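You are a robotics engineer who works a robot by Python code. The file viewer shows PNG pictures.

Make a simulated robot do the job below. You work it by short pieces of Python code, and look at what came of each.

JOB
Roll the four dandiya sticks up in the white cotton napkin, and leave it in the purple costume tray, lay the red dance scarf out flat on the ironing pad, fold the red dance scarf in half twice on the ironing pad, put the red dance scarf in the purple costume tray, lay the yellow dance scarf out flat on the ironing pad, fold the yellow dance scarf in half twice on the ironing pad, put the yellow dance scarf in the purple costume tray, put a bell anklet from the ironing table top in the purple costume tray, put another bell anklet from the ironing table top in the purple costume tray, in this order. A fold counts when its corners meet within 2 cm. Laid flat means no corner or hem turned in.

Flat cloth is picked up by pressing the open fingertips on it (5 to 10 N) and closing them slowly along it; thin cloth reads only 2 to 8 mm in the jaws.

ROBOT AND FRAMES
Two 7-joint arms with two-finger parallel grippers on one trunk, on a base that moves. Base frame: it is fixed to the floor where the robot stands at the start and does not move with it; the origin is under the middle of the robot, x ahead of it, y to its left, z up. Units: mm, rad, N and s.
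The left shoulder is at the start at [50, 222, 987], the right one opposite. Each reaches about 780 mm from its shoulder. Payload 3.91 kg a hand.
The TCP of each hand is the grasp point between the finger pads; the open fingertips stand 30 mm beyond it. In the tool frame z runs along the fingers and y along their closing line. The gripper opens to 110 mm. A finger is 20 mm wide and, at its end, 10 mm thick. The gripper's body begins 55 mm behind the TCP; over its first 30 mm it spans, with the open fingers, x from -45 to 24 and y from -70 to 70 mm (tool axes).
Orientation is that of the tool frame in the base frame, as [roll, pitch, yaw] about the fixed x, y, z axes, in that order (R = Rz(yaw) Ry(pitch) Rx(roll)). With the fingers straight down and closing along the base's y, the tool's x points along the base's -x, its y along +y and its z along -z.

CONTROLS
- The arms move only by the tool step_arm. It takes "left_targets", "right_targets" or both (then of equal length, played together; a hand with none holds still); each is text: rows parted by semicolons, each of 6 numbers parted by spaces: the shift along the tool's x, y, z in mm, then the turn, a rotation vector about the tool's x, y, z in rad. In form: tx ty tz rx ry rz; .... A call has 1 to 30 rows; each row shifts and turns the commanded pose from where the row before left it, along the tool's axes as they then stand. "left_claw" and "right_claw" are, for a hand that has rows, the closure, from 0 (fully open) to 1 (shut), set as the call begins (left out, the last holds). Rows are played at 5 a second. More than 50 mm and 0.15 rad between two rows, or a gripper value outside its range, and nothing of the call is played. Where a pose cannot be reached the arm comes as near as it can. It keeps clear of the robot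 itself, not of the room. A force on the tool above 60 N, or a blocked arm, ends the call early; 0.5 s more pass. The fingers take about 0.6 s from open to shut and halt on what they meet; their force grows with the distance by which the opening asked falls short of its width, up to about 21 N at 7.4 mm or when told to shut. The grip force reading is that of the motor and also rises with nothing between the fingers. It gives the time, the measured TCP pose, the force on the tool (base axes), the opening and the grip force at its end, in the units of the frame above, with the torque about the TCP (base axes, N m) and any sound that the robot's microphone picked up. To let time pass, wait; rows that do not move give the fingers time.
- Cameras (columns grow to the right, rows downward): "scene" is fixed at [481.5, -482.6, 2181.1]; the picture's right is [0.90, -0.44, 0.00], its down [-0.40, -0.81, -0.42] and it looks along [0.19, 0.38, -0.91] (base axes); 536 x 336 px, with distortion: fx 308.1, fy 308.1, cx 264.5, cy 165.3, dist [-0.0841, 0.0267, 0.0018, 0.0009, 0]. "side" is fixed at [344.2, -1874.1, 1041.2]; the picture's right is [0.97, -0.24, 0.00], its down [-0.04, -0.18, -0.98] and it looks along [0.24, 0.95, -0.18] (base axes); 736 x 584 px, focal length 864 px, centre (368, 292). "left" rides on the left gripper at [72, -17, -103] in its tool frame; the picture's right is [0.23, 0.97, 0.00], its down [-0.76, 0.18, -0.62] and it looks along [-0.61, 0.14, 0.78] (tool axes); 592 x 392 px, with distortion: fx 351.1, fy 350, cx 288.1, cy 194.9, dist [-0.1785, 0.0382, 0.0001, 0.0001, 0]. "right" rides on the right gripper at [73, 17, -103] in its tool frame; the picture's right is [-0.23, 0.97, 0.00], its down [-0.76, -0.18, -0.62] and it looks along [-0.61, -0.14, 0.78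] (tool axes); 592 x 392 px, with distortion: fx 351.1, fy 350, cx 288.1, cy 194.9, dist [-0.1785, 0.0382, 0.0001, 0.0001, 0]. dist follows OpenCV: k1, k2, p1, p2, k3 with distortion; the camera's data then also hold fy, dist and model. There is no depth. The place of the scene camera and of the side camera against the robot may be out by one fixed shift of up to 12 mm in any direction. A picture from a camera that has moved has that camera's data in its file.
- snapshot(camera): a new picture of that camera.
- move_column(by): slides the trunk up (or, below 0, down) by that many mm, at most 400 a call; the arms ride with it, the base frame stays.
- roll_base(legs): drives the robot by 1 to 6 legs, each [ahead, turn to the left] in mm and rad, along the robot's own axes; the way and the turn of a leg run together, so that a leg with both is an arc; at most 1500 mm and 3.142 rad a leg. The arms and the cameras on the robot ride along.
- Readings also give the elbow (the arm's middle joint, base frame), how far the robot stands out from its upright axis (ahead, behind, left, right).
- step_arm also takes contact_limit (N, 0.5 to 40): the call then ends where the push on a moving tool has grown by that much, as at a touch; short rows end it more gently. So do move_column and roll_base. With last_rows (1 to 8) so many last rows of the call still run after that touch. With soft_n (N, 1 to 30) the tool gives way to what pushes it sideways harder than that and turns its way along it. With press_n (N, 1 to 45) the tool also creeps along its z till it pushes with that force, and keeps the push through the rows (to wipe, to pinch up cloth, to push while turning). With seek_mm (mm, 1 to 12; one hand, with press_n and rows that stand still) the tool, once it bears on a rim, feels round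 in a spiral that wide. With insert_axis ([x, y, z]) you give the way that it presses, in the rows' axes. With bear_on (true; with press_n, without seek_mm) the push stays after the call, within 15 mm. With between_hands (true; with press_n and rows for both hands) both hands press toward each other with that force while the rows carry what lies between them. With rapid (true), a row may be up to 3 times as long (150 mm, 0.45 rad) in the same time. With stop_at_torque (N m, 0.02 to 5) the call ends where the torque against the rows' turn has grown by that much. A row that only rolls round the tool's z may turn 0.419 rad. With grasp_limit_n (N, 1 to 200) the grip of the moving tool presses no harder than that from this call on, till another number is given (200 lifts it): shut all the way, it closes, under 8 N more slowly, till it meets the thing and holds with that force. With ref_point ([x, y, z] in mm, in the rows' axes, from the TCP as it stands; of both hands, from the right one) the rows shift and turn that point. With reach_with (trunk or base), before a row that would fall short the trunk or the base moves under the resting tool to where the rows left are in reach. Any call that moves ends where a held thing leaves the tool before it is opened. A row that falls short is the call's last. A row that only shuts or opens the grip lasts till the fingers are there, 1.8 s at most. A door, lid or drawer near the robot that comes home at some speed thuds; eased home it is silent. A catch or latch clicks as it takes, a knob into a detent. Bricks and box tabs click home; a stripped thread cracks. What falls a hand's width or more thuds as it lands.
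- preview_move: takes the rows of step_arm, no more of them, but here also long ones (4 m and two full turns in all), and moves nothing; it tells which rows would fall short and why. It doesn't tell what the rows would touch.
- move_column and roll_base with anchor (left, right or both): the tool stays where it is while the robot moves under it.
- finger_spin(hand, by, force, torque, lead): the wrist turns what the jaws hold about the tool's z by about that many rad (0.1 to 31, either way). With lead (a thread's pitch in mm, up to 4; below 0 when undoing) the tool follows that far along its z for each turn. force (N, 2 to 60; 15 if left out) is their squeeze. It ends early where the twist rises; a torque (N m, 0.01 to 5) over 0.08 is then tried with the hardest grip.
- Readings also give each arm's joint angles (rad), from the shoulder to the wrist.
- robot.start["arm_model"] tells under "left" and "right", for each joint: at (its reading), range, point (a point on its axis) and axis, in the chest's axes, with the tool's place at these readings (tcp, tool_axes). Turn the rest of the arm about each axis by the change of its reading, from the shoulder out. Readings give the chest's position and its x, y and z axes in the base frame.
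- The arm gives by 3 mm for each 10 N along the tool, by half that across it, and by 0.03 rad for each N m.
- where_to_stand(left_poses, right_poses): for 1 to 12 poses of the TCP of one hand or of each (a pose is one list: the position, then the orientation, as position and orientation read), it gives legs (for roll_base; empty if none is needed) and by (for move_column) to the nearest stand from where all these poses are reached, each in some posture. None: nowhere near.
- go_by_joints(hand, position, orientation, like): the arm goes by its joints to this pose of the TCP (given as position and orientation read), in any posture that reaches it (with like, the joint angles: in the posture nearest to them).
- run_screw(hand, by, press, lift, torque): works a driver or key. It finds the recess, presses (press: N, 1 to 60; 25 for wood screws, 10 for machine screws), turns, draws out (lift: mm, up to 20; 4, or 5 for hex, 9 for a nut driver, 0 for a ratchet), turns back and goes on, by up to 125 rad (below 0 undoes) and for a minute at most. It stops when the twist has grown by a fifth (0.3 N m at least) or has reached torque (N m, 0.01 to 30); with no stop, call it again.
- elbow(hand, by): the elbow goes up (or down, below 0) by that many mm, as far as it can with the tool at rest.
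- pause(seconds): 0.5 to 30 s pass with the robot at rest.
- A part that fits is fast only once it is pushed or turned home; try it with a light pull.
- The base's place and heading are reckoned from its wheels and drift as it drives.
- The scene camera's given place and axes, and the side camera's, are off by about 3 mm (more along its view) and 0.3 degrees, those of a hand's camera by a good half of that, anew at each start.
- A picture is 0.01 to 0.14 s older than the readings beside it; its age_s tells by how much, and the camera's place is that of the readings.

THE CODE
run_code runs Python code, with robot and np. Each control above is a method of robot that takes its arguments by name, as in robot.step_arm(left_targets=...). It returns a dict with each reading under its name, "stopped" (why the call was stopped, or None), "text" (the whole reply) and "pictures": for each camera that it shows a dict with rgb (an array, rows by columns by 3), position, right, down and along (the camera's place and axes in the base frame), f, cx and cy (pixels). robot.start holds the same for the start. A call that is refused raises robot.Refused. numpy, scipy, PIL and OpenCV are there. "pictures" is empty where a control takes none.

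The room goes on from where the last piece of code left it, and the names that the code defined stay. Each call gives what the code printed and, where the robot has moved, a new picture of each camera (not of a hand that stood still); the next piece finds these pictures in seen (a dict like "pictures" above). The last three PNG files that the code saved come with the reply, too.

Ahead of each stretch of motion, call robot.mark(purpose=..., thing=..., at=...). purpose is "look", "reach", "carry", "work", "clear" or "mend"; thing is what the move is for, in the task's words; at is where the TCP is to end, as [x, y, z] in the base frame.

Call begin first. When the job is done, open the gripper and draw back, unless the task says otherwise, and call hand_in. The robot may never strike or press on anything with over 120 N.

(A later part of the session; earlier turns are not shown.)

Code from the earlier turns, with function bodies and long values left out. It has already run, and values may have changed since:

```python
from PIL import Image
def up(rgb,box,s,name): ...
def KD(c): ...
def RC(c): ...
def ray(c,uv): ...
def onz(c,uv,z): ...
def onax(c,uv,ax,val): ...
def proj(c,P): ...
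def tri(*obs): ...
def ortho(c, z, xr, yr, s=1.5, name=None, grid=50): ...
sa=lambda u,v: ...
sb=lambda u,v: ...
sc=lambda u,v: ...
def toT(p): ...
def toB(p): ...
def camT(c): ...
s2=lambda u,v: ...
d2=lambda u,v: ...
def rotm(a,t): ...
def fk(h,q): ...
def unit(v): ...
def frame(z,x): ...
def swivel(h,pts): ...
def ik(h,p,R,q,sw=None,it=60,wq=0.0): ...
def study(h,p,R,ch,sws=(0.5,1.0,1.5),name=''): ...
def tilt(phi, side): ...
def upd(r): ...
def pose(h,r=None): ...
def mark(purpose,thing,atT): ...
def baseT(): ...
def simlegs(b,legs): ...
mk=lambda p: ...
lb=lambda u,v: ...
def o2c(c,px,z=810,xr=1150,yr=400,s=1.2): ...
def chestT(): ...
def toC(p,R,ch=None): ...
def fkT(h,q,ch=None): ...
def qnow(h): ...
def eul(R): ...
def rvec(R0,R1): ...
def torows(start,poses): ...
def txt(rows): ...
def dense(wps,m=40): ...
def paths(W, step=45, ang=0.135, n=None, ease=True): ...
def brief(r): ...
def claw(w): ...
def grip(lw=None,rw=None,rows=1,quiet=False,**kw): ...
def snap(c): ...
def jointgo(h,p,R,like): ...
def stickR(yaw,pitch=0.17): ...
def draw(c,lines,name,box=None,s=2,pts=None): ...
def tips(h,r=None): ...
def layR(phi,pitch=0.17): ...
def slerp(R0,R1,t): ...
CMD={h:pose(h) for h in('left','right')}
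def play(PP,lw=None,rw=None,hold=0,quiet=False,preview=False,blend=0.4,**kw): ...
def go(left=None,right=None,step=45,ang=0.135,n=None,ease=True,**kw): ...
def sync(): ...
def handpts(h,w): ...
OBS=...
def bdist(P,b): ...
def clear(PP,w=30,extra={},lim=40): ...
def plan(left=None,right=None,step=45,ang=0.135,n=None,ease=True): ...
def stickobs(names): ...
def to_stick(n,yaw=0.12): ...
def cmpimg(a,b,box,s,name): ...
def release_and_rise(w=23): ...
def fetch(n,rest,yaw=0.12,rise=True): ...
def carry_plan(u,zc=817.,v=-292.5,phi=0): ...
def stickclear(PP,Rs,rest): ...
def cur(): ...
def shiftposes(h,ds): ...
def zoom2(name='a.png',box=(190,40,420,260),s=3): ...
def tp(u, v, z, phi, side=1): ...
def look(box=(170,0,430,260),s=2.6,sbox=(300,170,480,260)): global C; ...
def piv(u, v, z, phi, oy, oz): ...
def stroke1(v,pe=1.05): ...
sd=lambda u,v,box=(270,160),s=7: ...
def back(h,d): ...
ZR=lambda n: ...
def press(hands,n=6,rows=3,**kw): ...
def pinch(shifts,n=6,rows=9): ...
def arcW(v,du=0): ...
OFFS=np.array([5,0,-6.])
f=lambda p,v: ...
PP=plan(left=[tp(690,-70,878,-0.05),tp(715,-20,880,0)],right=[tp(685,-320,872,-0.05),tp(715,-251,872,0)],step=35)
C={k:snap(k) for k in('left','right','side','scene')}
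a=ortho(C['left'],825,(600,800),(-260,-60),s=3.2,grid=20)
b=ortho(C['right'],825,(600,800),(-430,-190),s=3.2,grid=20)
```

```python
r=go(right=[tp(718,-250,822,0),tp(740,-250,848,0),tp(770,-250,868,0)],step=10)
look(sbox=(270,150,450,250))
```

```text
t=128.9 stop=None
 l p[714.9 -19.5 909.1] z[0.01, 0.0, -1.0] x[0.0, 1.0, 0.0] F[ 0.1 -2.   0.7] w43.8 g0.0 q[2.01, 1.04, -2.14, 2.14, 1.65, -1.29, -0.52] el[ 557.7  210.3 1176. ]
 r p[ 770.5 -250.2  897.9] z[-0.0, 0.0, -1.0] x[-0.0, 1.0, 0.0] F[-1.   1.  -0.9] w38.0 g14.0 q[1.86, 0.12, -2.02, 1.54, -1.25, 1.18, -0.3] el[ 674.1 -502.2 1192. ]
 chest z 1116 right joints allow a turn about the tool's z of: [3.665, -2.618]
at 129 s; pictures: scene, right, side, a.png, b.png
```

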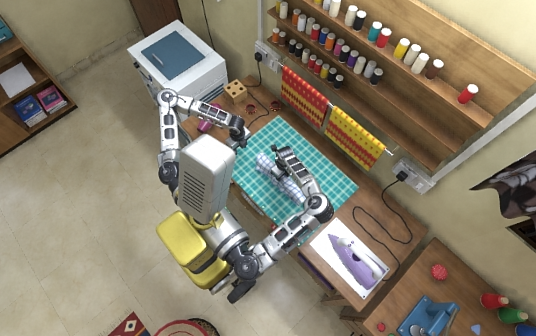

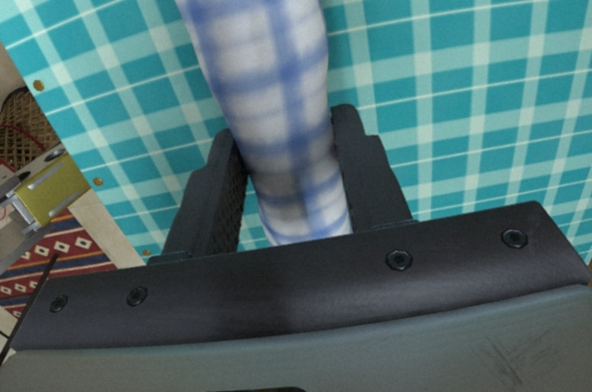

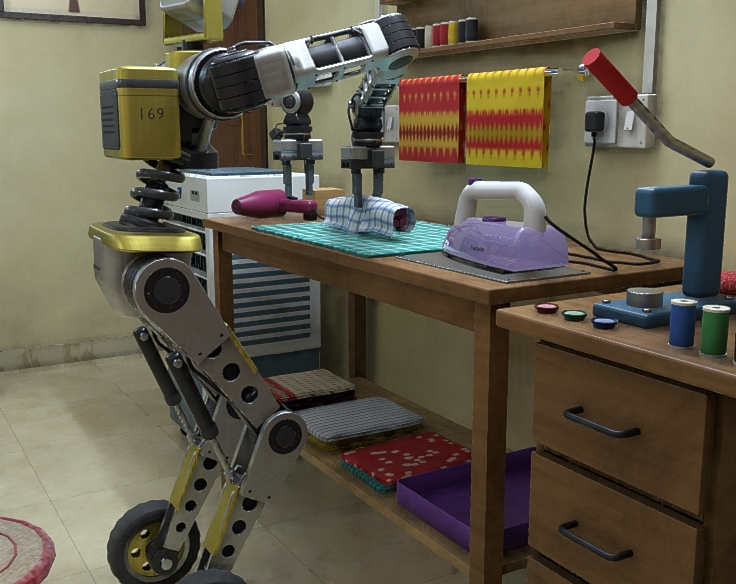

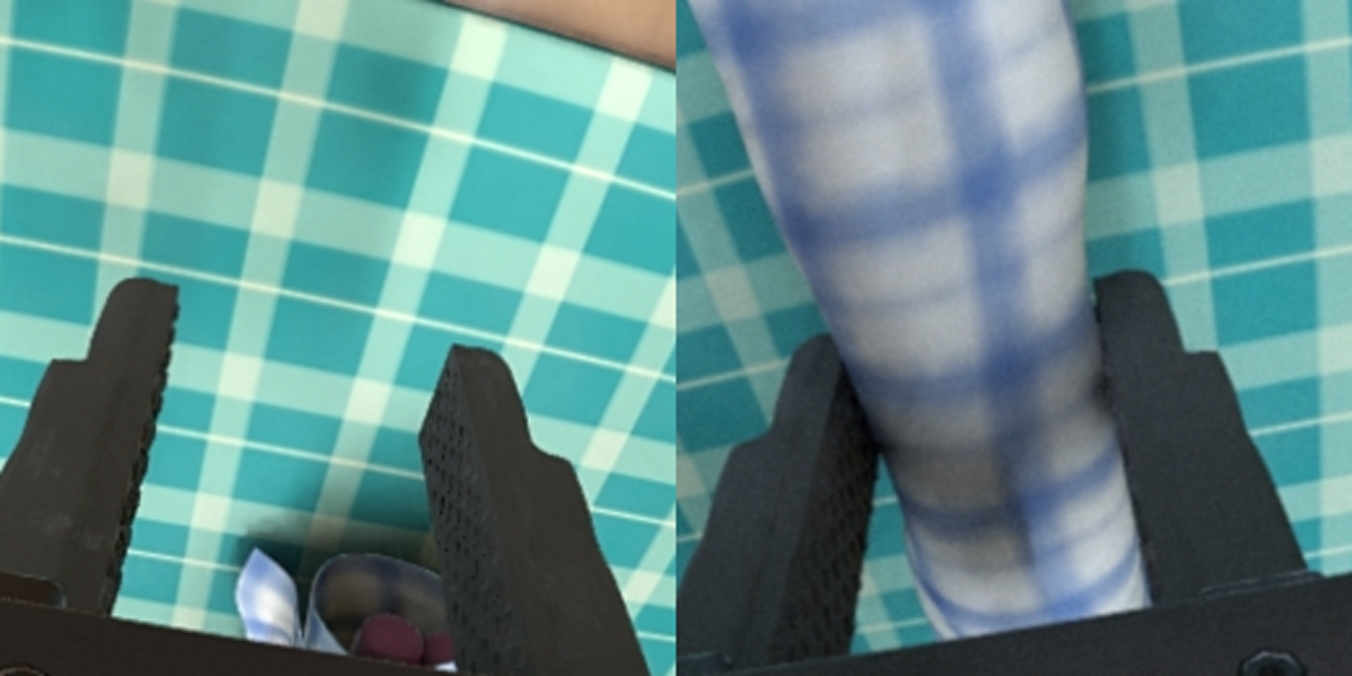

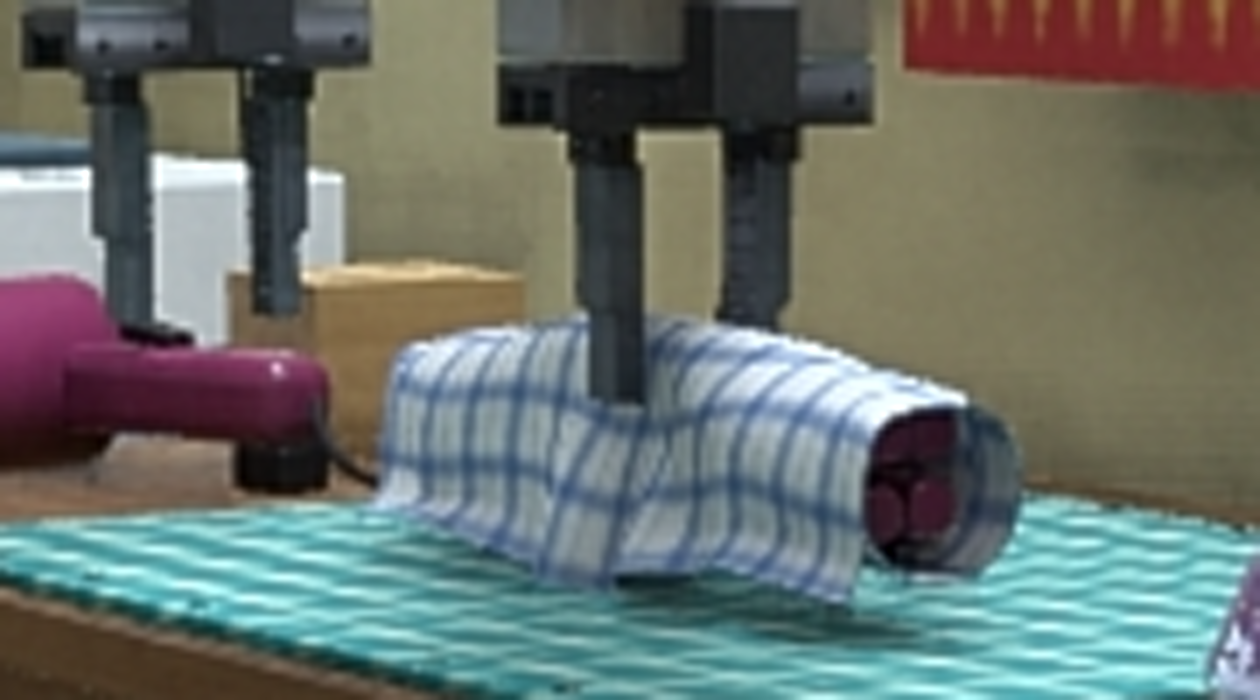

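```python
f=lambda p,v:onax(C['side'],sd(*p,box=(270,150)),1,v)+OFFS
for n,p,v in [('upL',(897,445),-386),('upR',(940,437),-386),('loL',(882,508),-386),('loR',(930,508),-386),('bottom',(935,575),-398),('front',(1020,490),-400),('end R',(850,602),-400),('end mid',(612,585),-250),('end L',(378,503),-110),('tip',(617,403),-255)]: print(n,f(p,v))
up(C['side']['rgb'],(375,195,425,245),20,'b.png')
```

```text
upL [ 764.9 -386.   865. ]
upR [ 780.  -386.   866.6]
loL [ 759.8 -386.   846.6]
loR [ 776.7 -386.   845.7]
bottom [ 770.8 -398.   827.2]
front [ 799.4 -400.   851.1]
end R [ 740.  -400.   821.3]
end mid [ 745.6 -250.   810.7]
end L [ 736.1 -110.   824.4]
tip [ 744.7 -255.   868.3]
at 129 s; pictures: b.png
```

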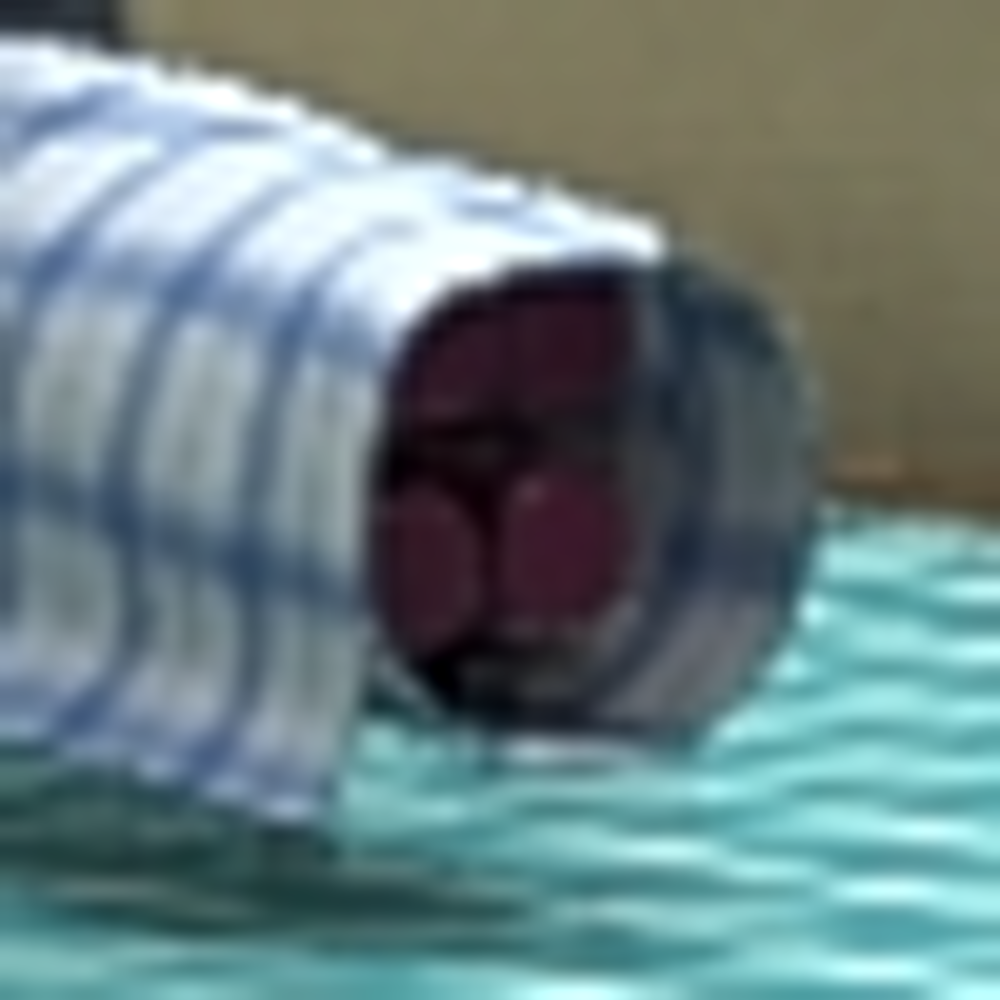

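```python
r=go(right=[tp(765,-250,861,-0.2),tp(755,-250,856,-0.38),tp(738,-250,851,-0.42),tp(724,-250,844,-0.42),tp(717,-250,839,-0.42)],step=8,ang=0.1)
look(sbox=(270,160,450,260))
up(C['side']['rgb'],(355,205,405,255),20,'c.png')
```

```text
t=131.7 stop=None
 l p[714.9 -19.4 909.1] z[0.01, 0.0, -1.0] x[0.0, 1.0, 0.0] F[ 0.3 -2.   0.8] w43.8 g0.1 q[2.0, 1.04, -2.14, 2.14, 1.65, -1.29, -0.52] el[ 557.7  210.3 1176. ]
 r p[ 704.5 -249.9  866.7] z[0.41, 0.0, -0.91] x[-0.0, 1.0, 0.0] F[-0.8  0.4 -1.1] w38.0 g14.2 q[2.02, -0.02, -2.21, 2.05, -1.88, 0.98, 0.56] el[ 660.1 -461.5 1234. ]
 chest z 1116 right joints allow a turn about the tool's z of: [3.142, -3.491]
at 132 s; pictures: scene, right, side, a.png, b.png, c.png
```

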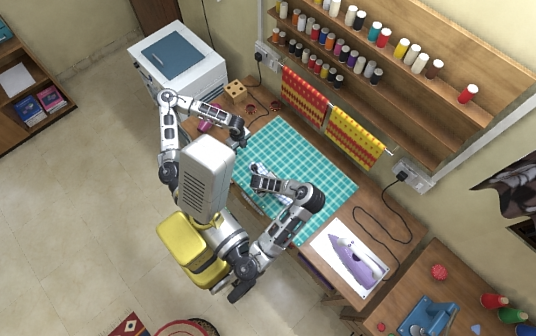

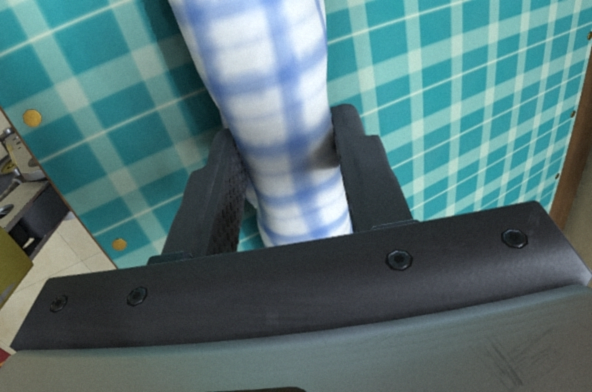

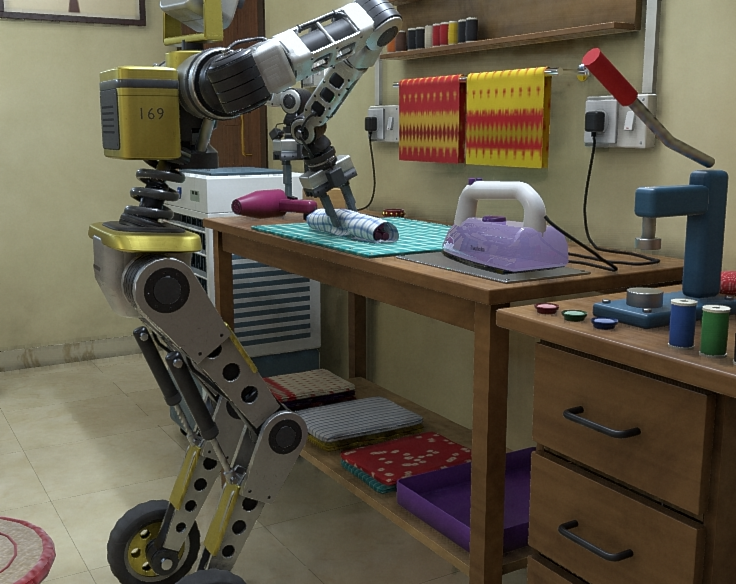

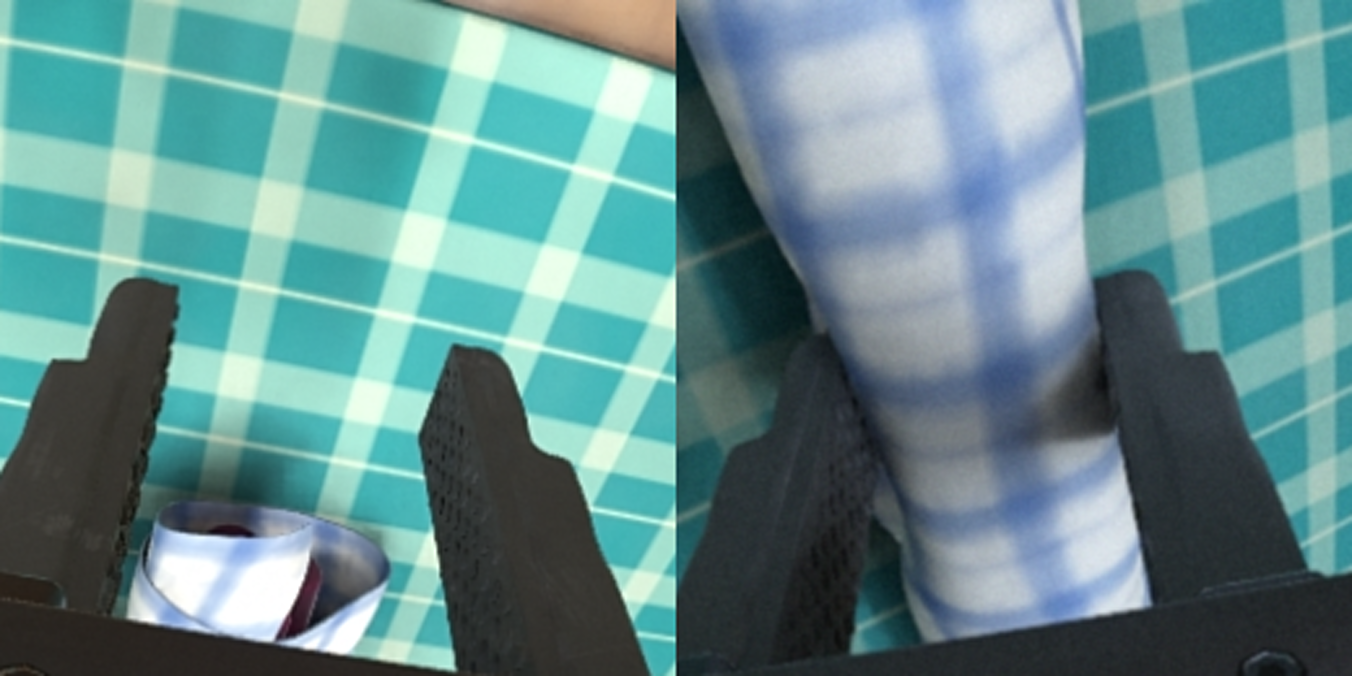

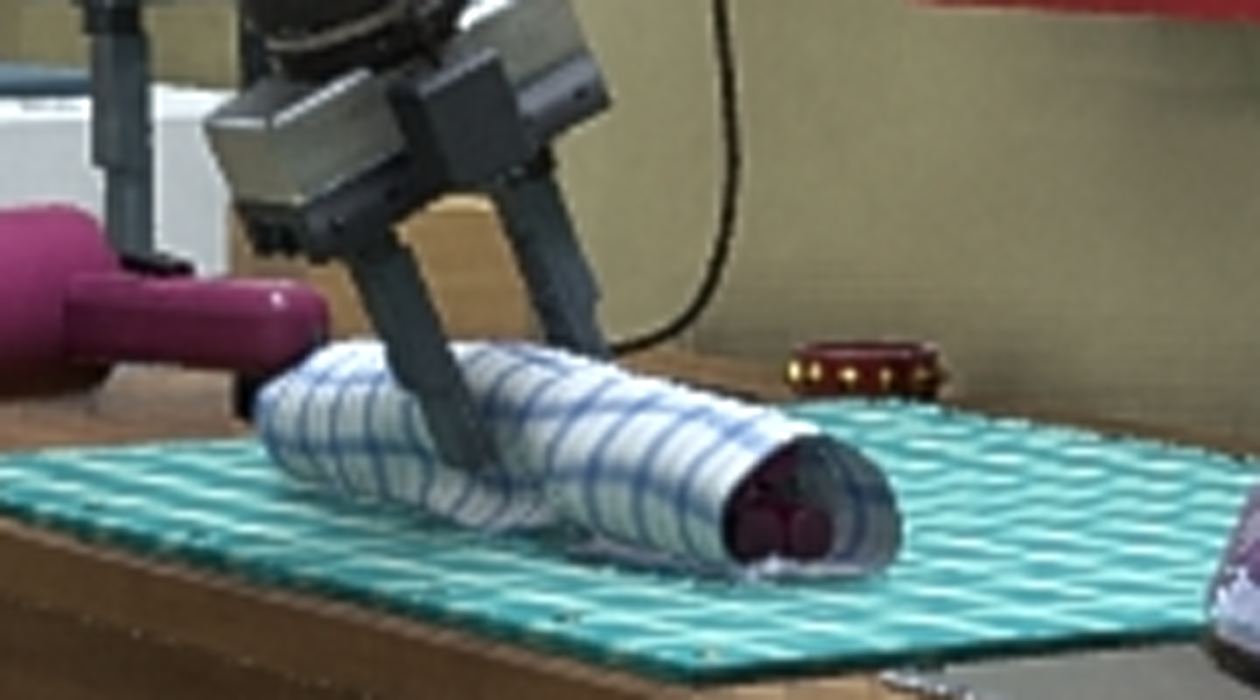

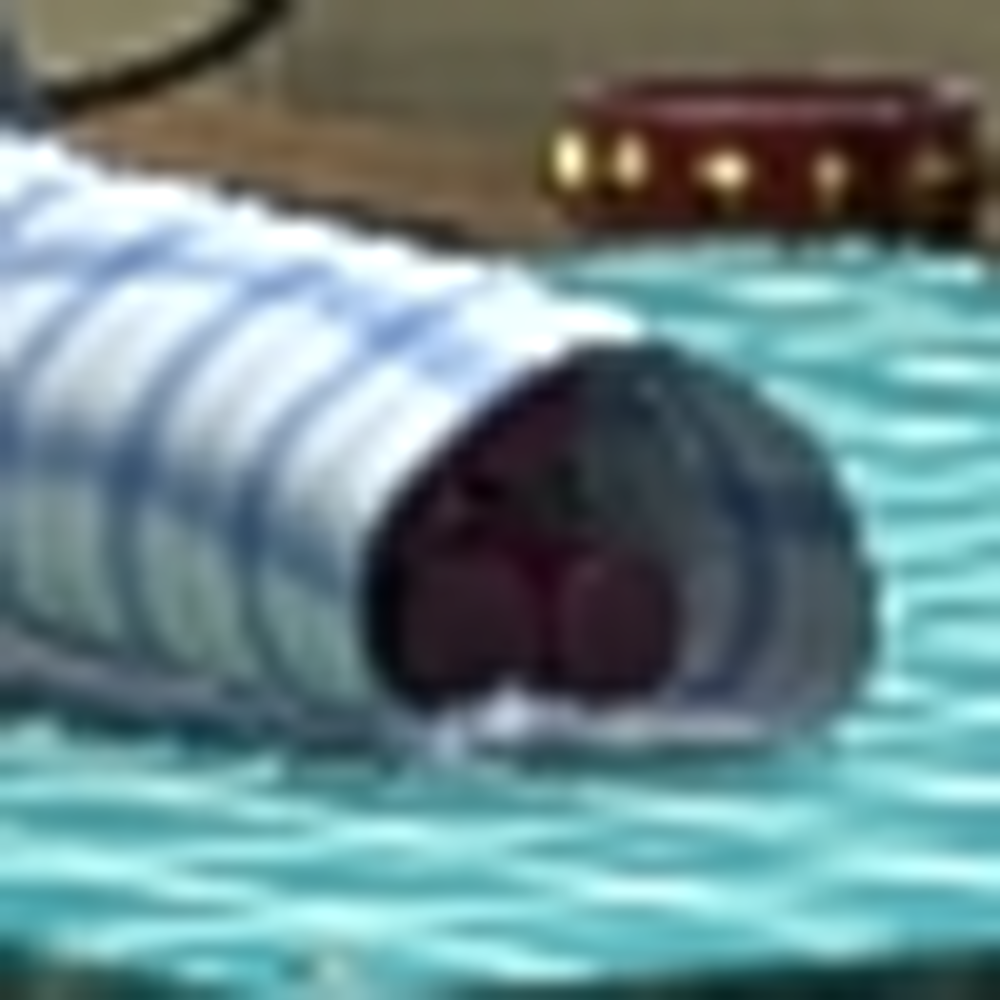

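```python
mark('reach','rolled napkin',tp(720,-250,811,0)[0])
r=grip(rw=66,rows=2,quiet=True,grasp_limit_n=200)
r=go(right=[tp(719,-250,846,0)],n=4,rw=76)
look(sbox=(270,160,450,260))
ortho(C['right'],825,(640,800),(-400,-190),s=4,grid=20,name='c.png');
```

```text
t=134.3 stop=None
 l p[714.8 -19.3 909.1] z[0.01, 0.0, -1.0] x[0.0, 1.0, 0.0] F[ 0.6 -1.6  0.5] w43.8 g0.1 q[2.0, 1.04, -2.14, 2.14, 1.65, -1.29, -0.52] el[ 557.7  210.3 1176. ]
 r p[ 718.2 -249.9  876.4] z[-0.0, 0.0, -1.0] x[-0.0, 1.0, 0.0] F[-1.6 -0.1 -0.6] w76.0 g0.1 q[1.9, 0.12, -2.09, 1.76, -1.3, 1.06, -0.11] el[ 671.3 -501.3 1202. ]
 chest z 1116 right joints allow a turn about the tool's z of: [3.491, -2.793]
at 134 s; pictures: scene, right, side, a.png, b.png, c.png
```

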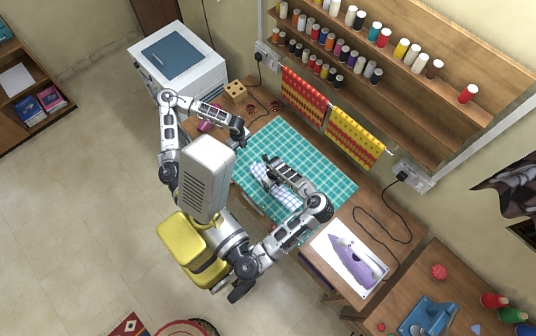

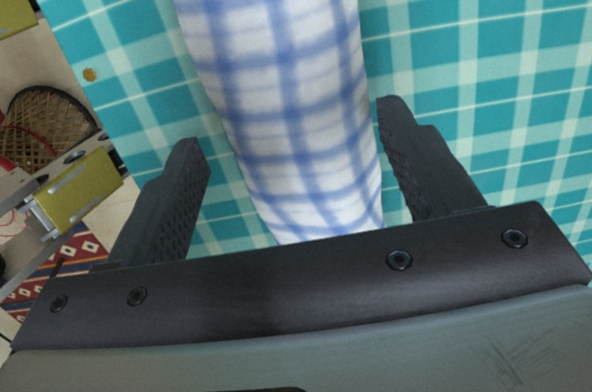

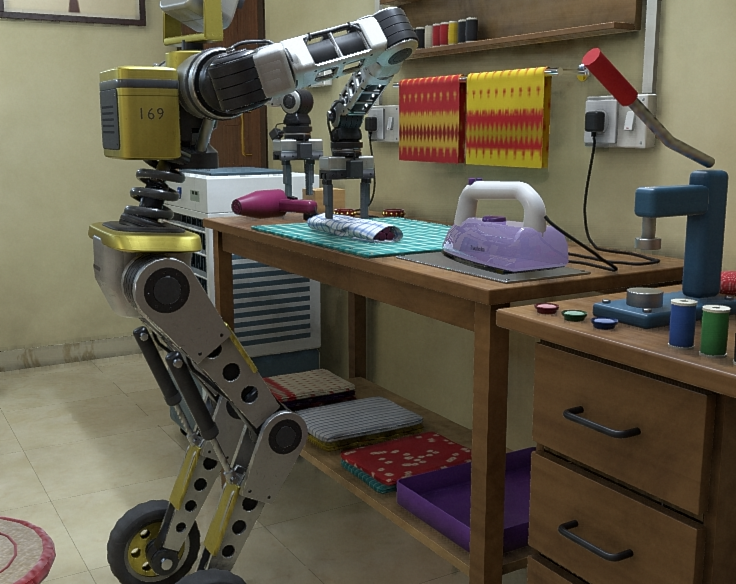

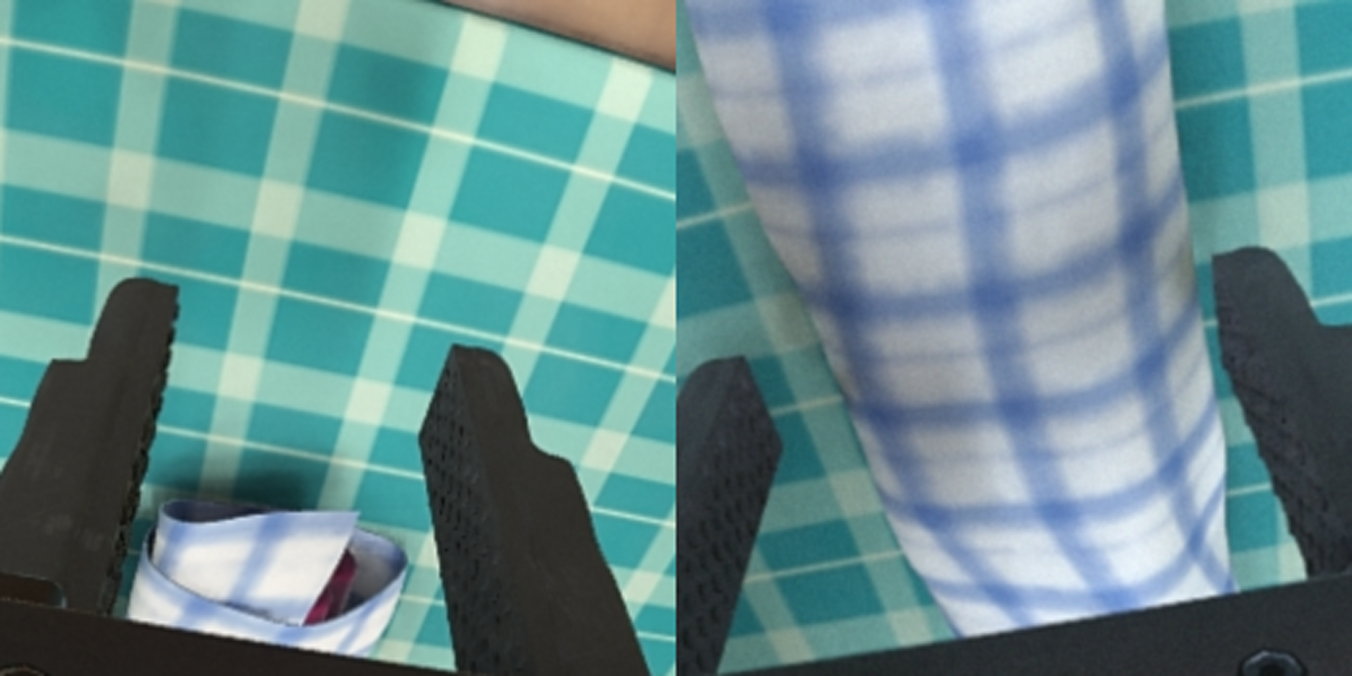

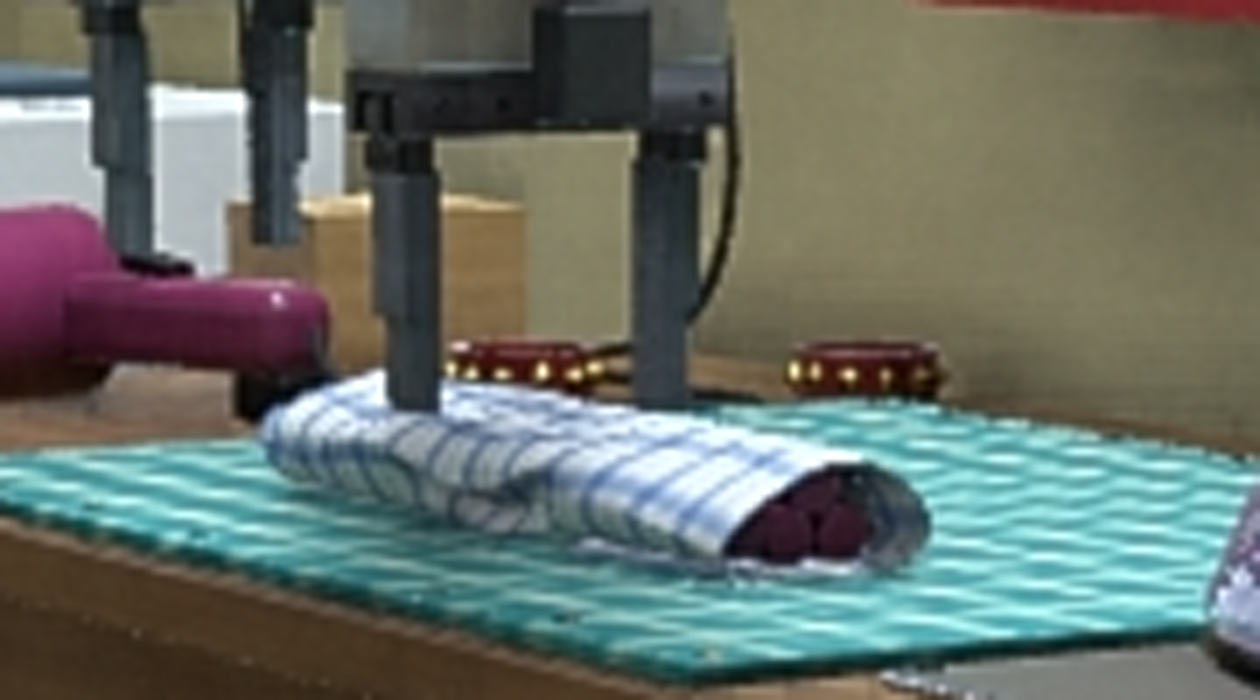

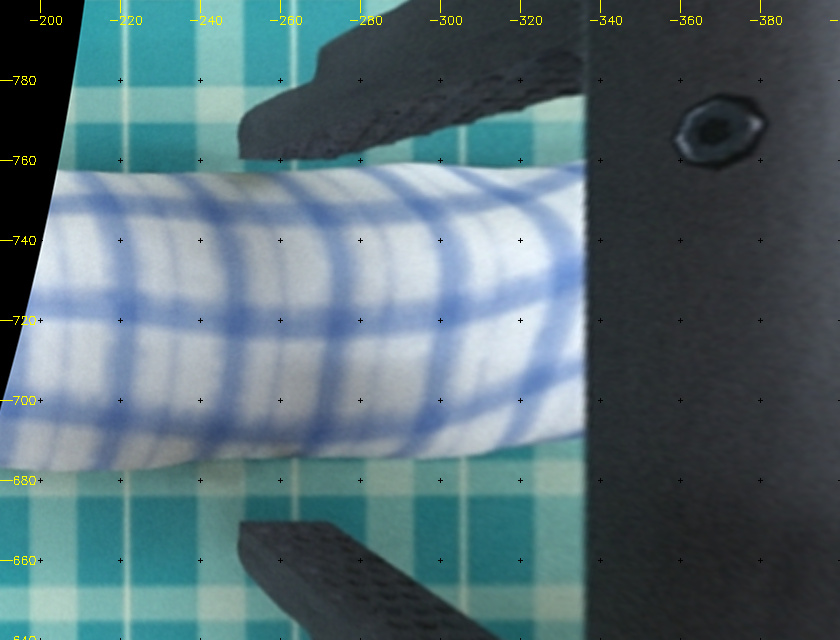

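```python
go(right=[tp(721,-250,838,0),tp(720,-250,816.5,0)],rw=84,step=16,quiet=True)
r=grip(rw=0,rows=7,grasp_limit_n=7.5,quiet=True);print(r['right_width'])
r=go(right=[tp(720,-250,810,0)],n=4,rw=0,grasp_limit_n=20,hold=1)
look(sbox=(270,160,450,260))
```

```text
38.8
!! right off by [0.3 0.1 6.1] 0.006
t=140.6 stop=None
 l p[714.3 -19.6 909.4] z[0.01, 0.0, -1.0] x[0.0, 1.0, 0.0] F[ 0.9 -1.2  0.4] w43.8 g0.1 q[2.0, 1.04, -2.15, 2.14, 1.65, -1.29, -0.52] el[ 557.7  210.3 1176. ]
 r p[ 720.3 -249.9  846.1] z[0.0, -0.0, -1.0] x[0.0, 1.0, -0.0] F[-3.2 -3.  12.3] w38.2 g20.9 q[1.83, 0.09, -2.13, 1.72, -1.36, 1.02, -0.09] el[ 676.7 -493.5 1183. ]
 chest z 1116 right joints allow a turn about the tool's z of: [3.491, -2.793]
at 141 s; pictures: scene, right, side, a.png, b.png
```

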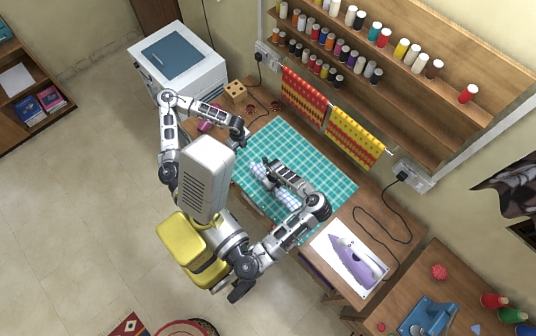

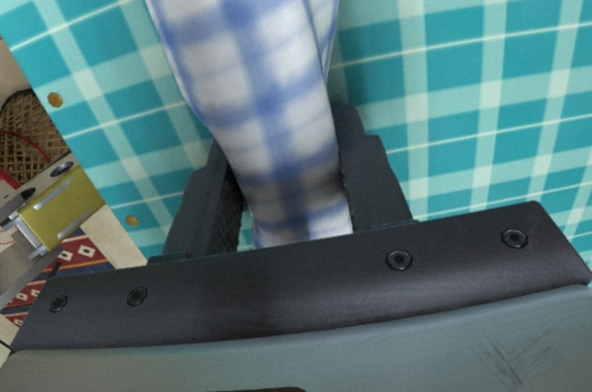

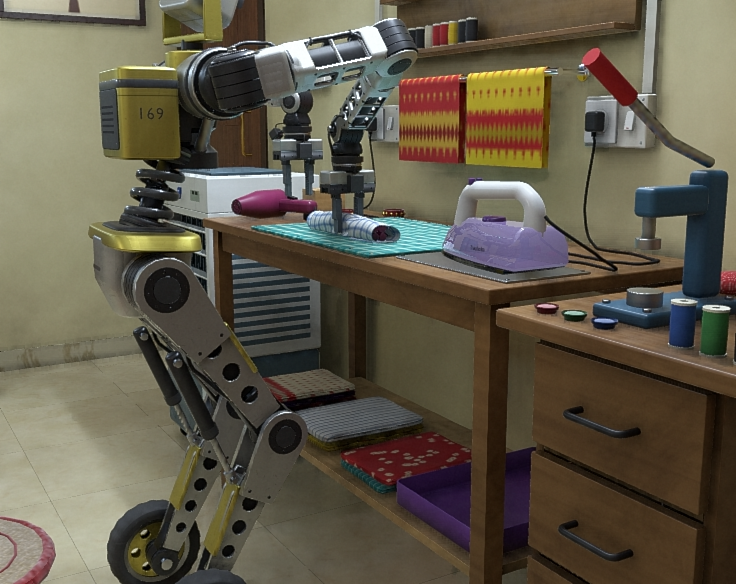

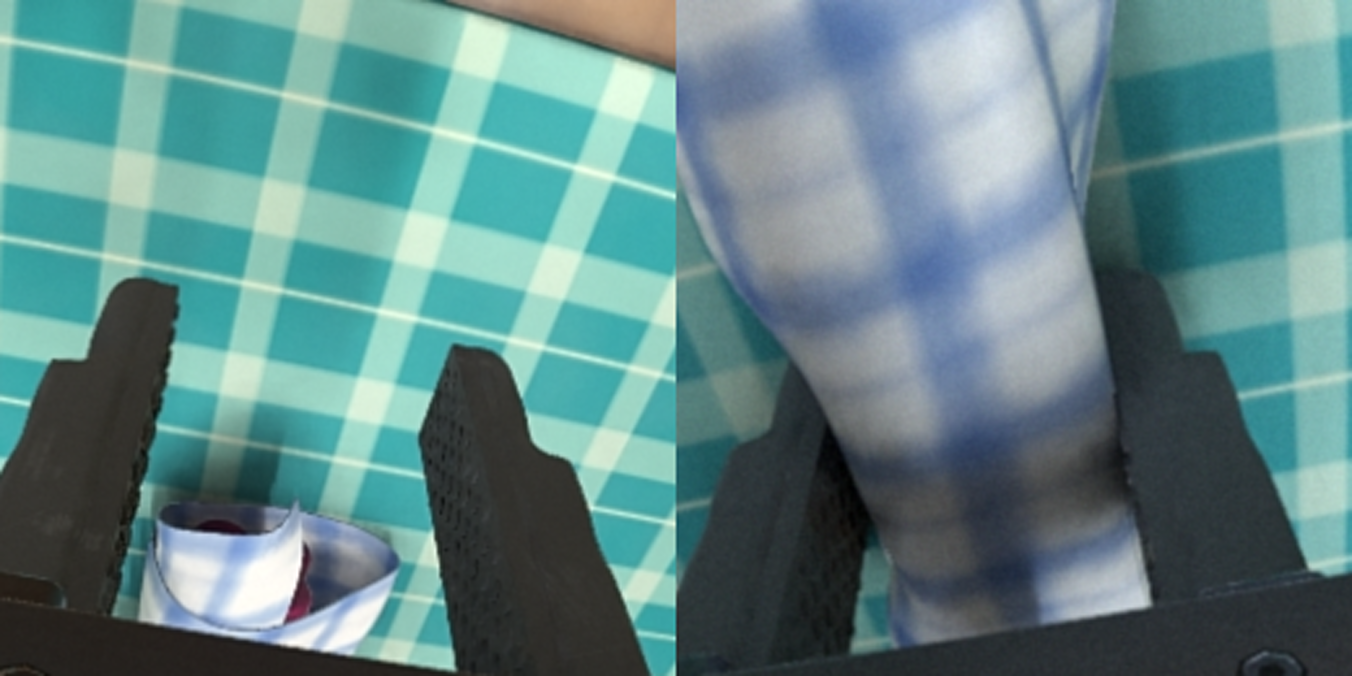

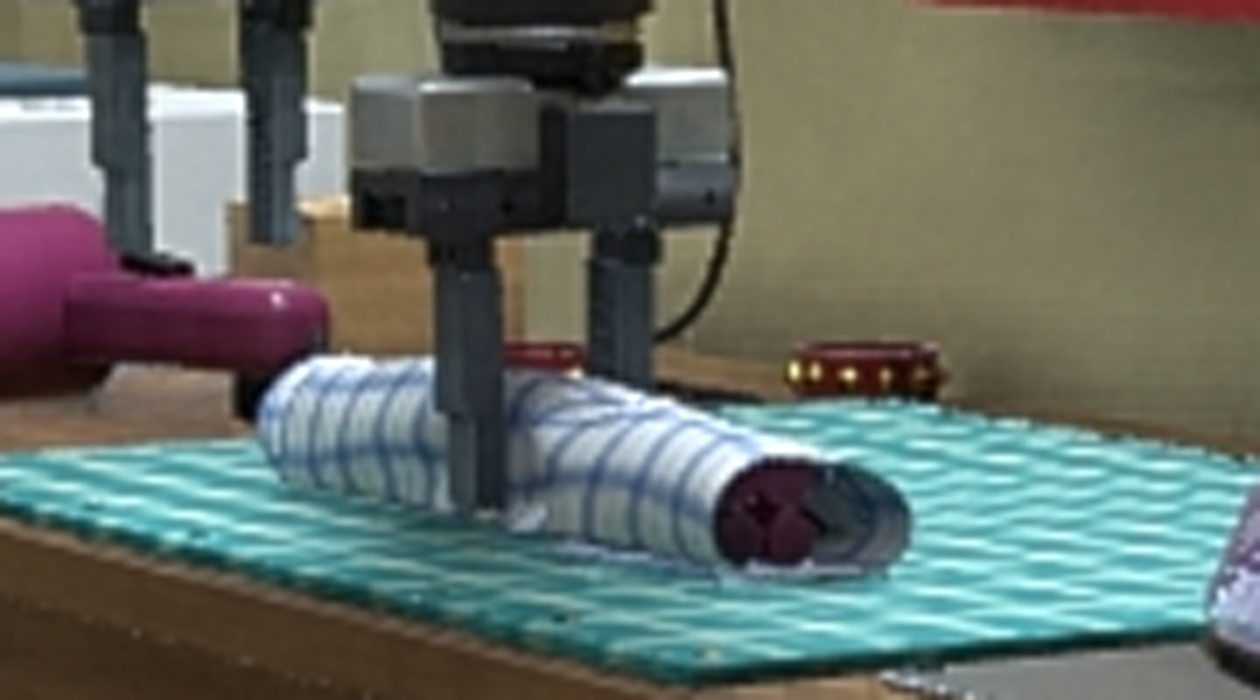

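```python
CMD['right']=tp(720,-250,810,0)
mark('carry','rolled napkin',(850,-585,345))
r=go(right=[tp(720,-250,830,0),tp(712,-255,895,0)],step=22)
look(sbox=(270,130,450,250))
```

```text
t=142.2 stop=None
 l p[714.9 -19.4 909.2] z[0.01, 0.0, -1.0] x[0.0, 1.0, 0.0] F[ 0.7 -1.1  1.1] w43.8 g0.0 q[2.01, 1.04, -2.14, 2.14, 1.65, -1.29, -0.52] el[ 557.7  210.3 1176. ]
 r p[ 711.8 -254.9  925.1] z[0.0, -0.0, -1.0] x[0.0, 1.0, -0.0] F[-1.3  0.3 -2.8] w37.8 g21.0 q[1.99, 0.16, -2.02, 1.8, -1.22, 1.14, -0.12] el[ 660.  -514.7 1229. ]
 chest z 1116 right joints allow a turn about the tool's z of: [3.665, -2.967]
at 143 s; pictures: scene, right, side, a.png, b.png
```

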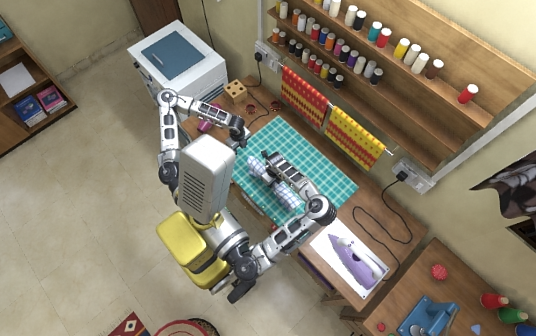

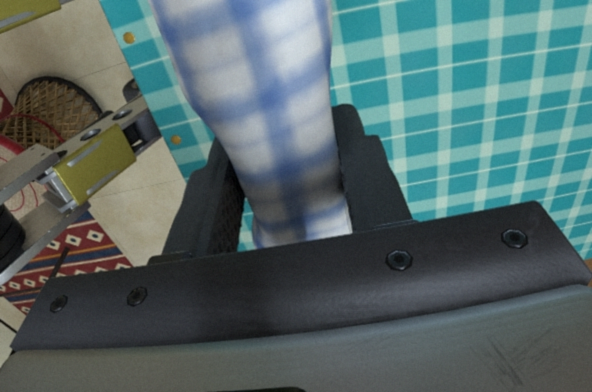

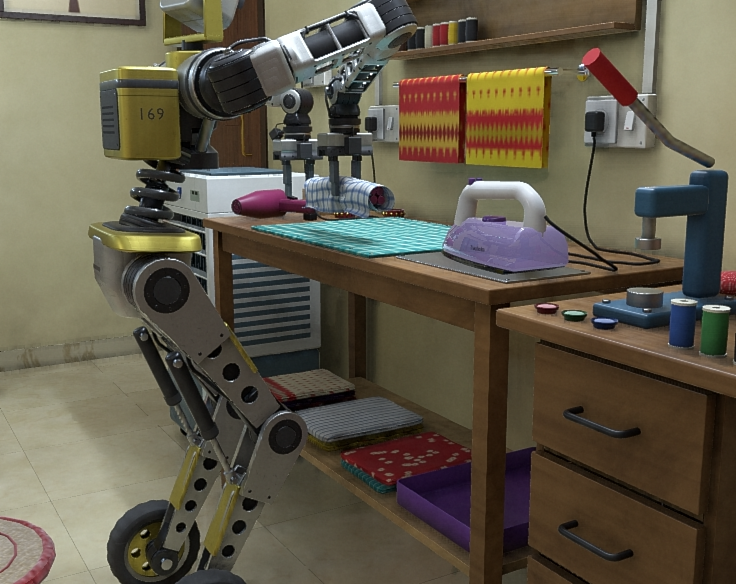

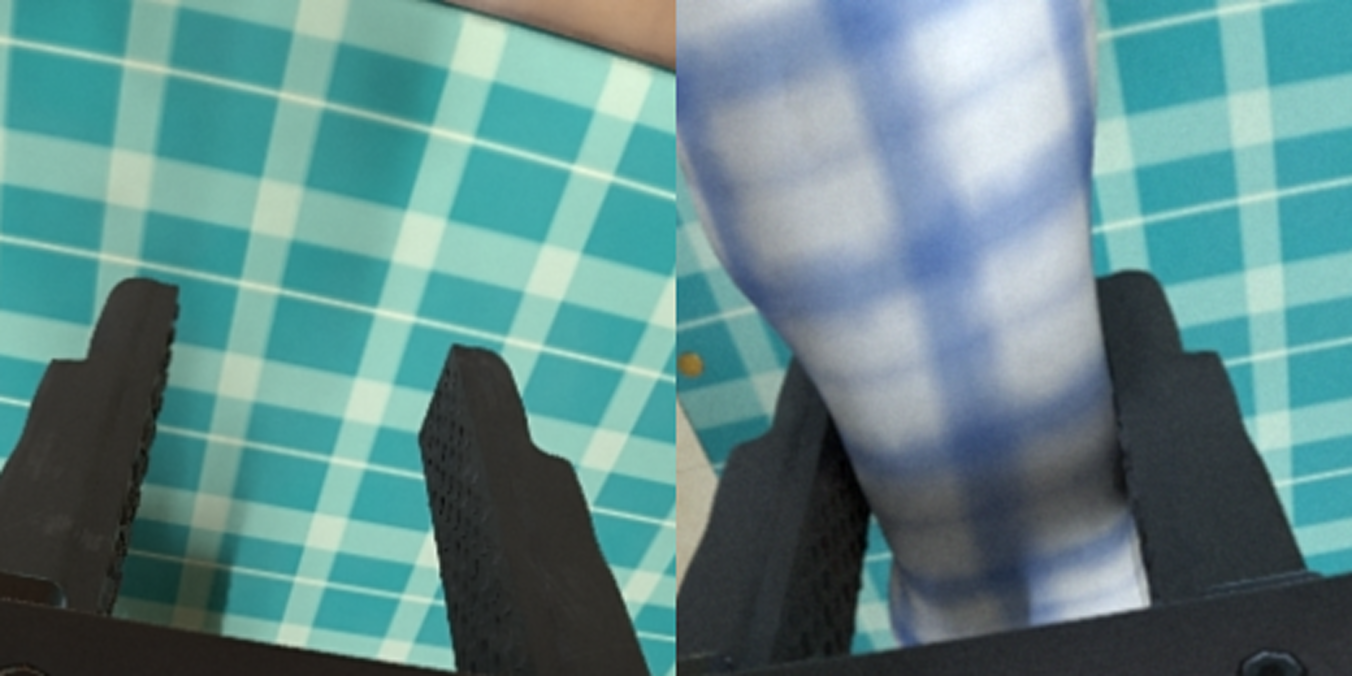

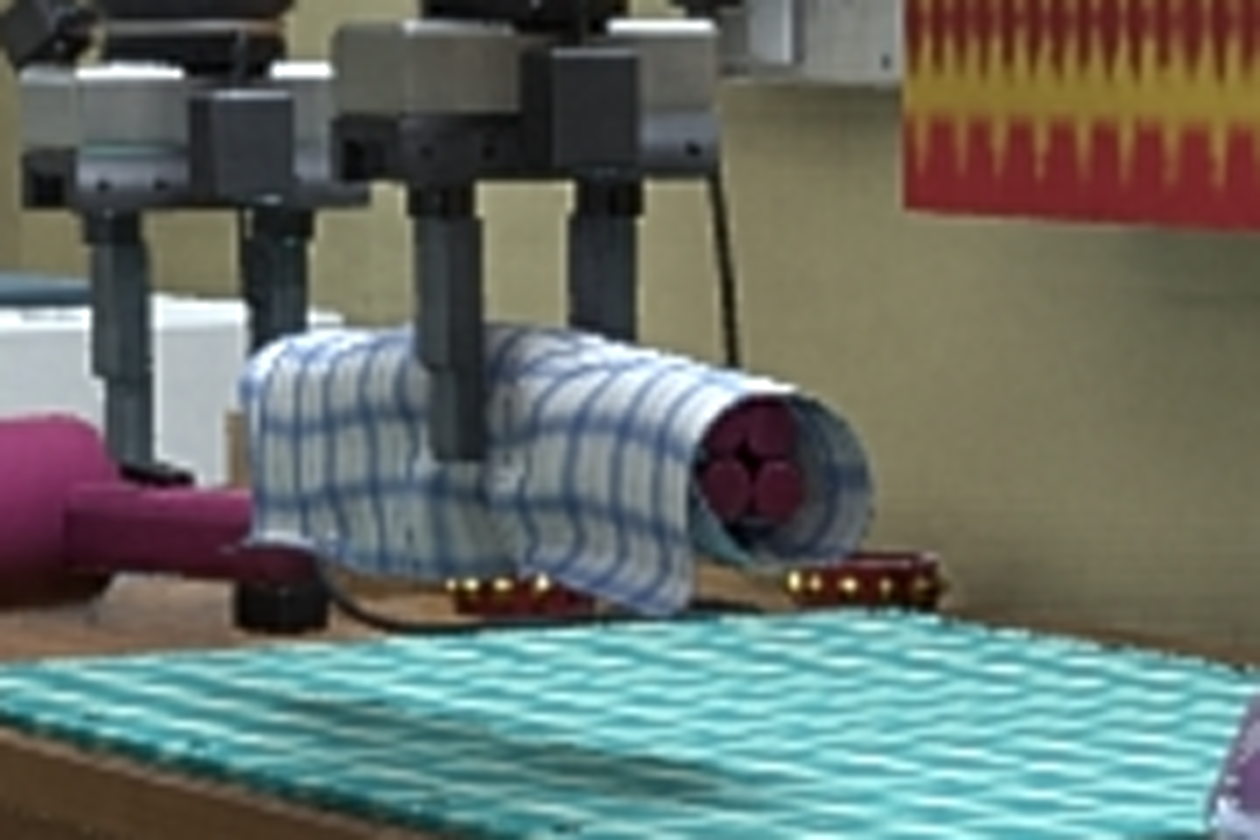

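```python
def boxpts(lo,hi,n=(9,3,3)):
    return np.array(np.meshgrid(*[np.linspace(a,b,k) for a,b,k in zip(lo,hi,n)])).reshape(3,-1).T
ROLL=boxpts((-160,-38,-12),(160,38,70),(15,3,3))
def loadclear(PP,h,pts,lim=60,extra={}):
    res={}
    for i,(p,R) in enumerate(PP[h]):
        for n,b in {**OBS,**extra}.items():
            d=bdist(pts@R.T+p,b).min()
            if d<res.get(n,(lim,))[0]:res[n]=(round(d),i)
    print('load near',res)
def armclear(pts,lim=80):
    P=np.vstack([np.linspace(pts[1],pts[3],12),np.linspace(pts[3],pts[5],12)])
    return {n:round(bdist(P,b).min()-55) for n,b in OBS.items() if bdist(P,b).min()-55<lim}
def track(PP,h,ch=None,q=None,every=2,sw=None):
    q=qnow(h) if q is None else q
    for i,(p,R) in enumerate(PP[h]):
        q,e,pts=ik(h,*toC(p,R,ch),q,sw,it=30)
        if i%every==0 or i==len(PP[h])-1 or e>2:
            _,_,w=fkT(h,q,ch);print(i,np.array(p),np.round(q,2).tolist(),'e%.0f sw%.2f'%(e,swivel(h,pts)),'el',w[3],armclear(w))
    return q
PP=plan(right=[tp(620,-370,905,0.3),tp(550,-490,905,0.55),tp(520,-610,885,0.35),tp(505,-730,820,0.0)],step=35,ang=0.1)
clear(PP,38,lim=60);loadclear(PP,'right',ROLL);q=track(PP,'right');r=play(PP,preview=True)
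```

```text
right 17 rows, near: {'iron': (43, 9), 'ironh': (41, 10)}
load near {'table': (46, 6), 'iron': (20, 5), 'ironh': (52, 5), 'desk': (41, 16)}
0 [ 699.1 -272.7  926.4] [1.99, 0.23, -2.02, 1.86, -1.19, 1.15, -0.14] e0 sw2.10 el [ 657.1 -533.3 1229.1] {}
2 [ 659.6 -327.4  930.5] [2.01, 0.42, -2.03, 2.03, -1.11, 1.2, -0.21] e0 sw2.05 el [ 640.8 -589.1 1225.7] {}
4 [ 621.9 -383.2  933.3] [2.02, 0.63, -2.07, 2.16, -1.04, 1.27, -0.3] e0 sw1.99 el [ 613.5 -643.6 1216.5] {}
6 [ 590.5 -442.9  931.8] [2.04, 0.85, -2.15, 2.25, -1.02, 1.38, -0.43] e0 sw1.94 el [ 572.8 -695.1 1200.8] {}
8 [ 561.7 -503.6  928.6] [2.09, 1.1, -2.25, 2.31, -1.07, 1.53, -0.55] e0 sw1.87 el [ 515.1 -739.7 1178.8] {}
10 [ 542.7 -567.8  919.3] [2.21, 1.48, -2.33, 2.39, -1.3, 1.72, -0.69] e0 sw1.67 el [ 421.5 -773.8 1129.8] {'ironh': 77}
12 [ 526.  -630.1  902.6] [2.26, 1.89, -2.28, 2.4, -1.58, 1.93, -0.98] e0 sw1.41 el [ 326.3 -763.6 1055.4] {}
14 [ 513.7 -688.9  871.7] [2.2, 2.21, -2.17, 2.34, -1.86, 1.88, -1.38] e0 sw1.27 el [ 254.1 -723.3 1010.6] {}
16 [ 505. -730.  850.] [2.16, 2.36, -2.11, 2.25, -1.95, 1.75, -1.63] e0 sw1.24 el [ 221.8 -695.4  995.9] {}
17 rows: every row is in reach
at 143 s; pictures: scene, side
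```

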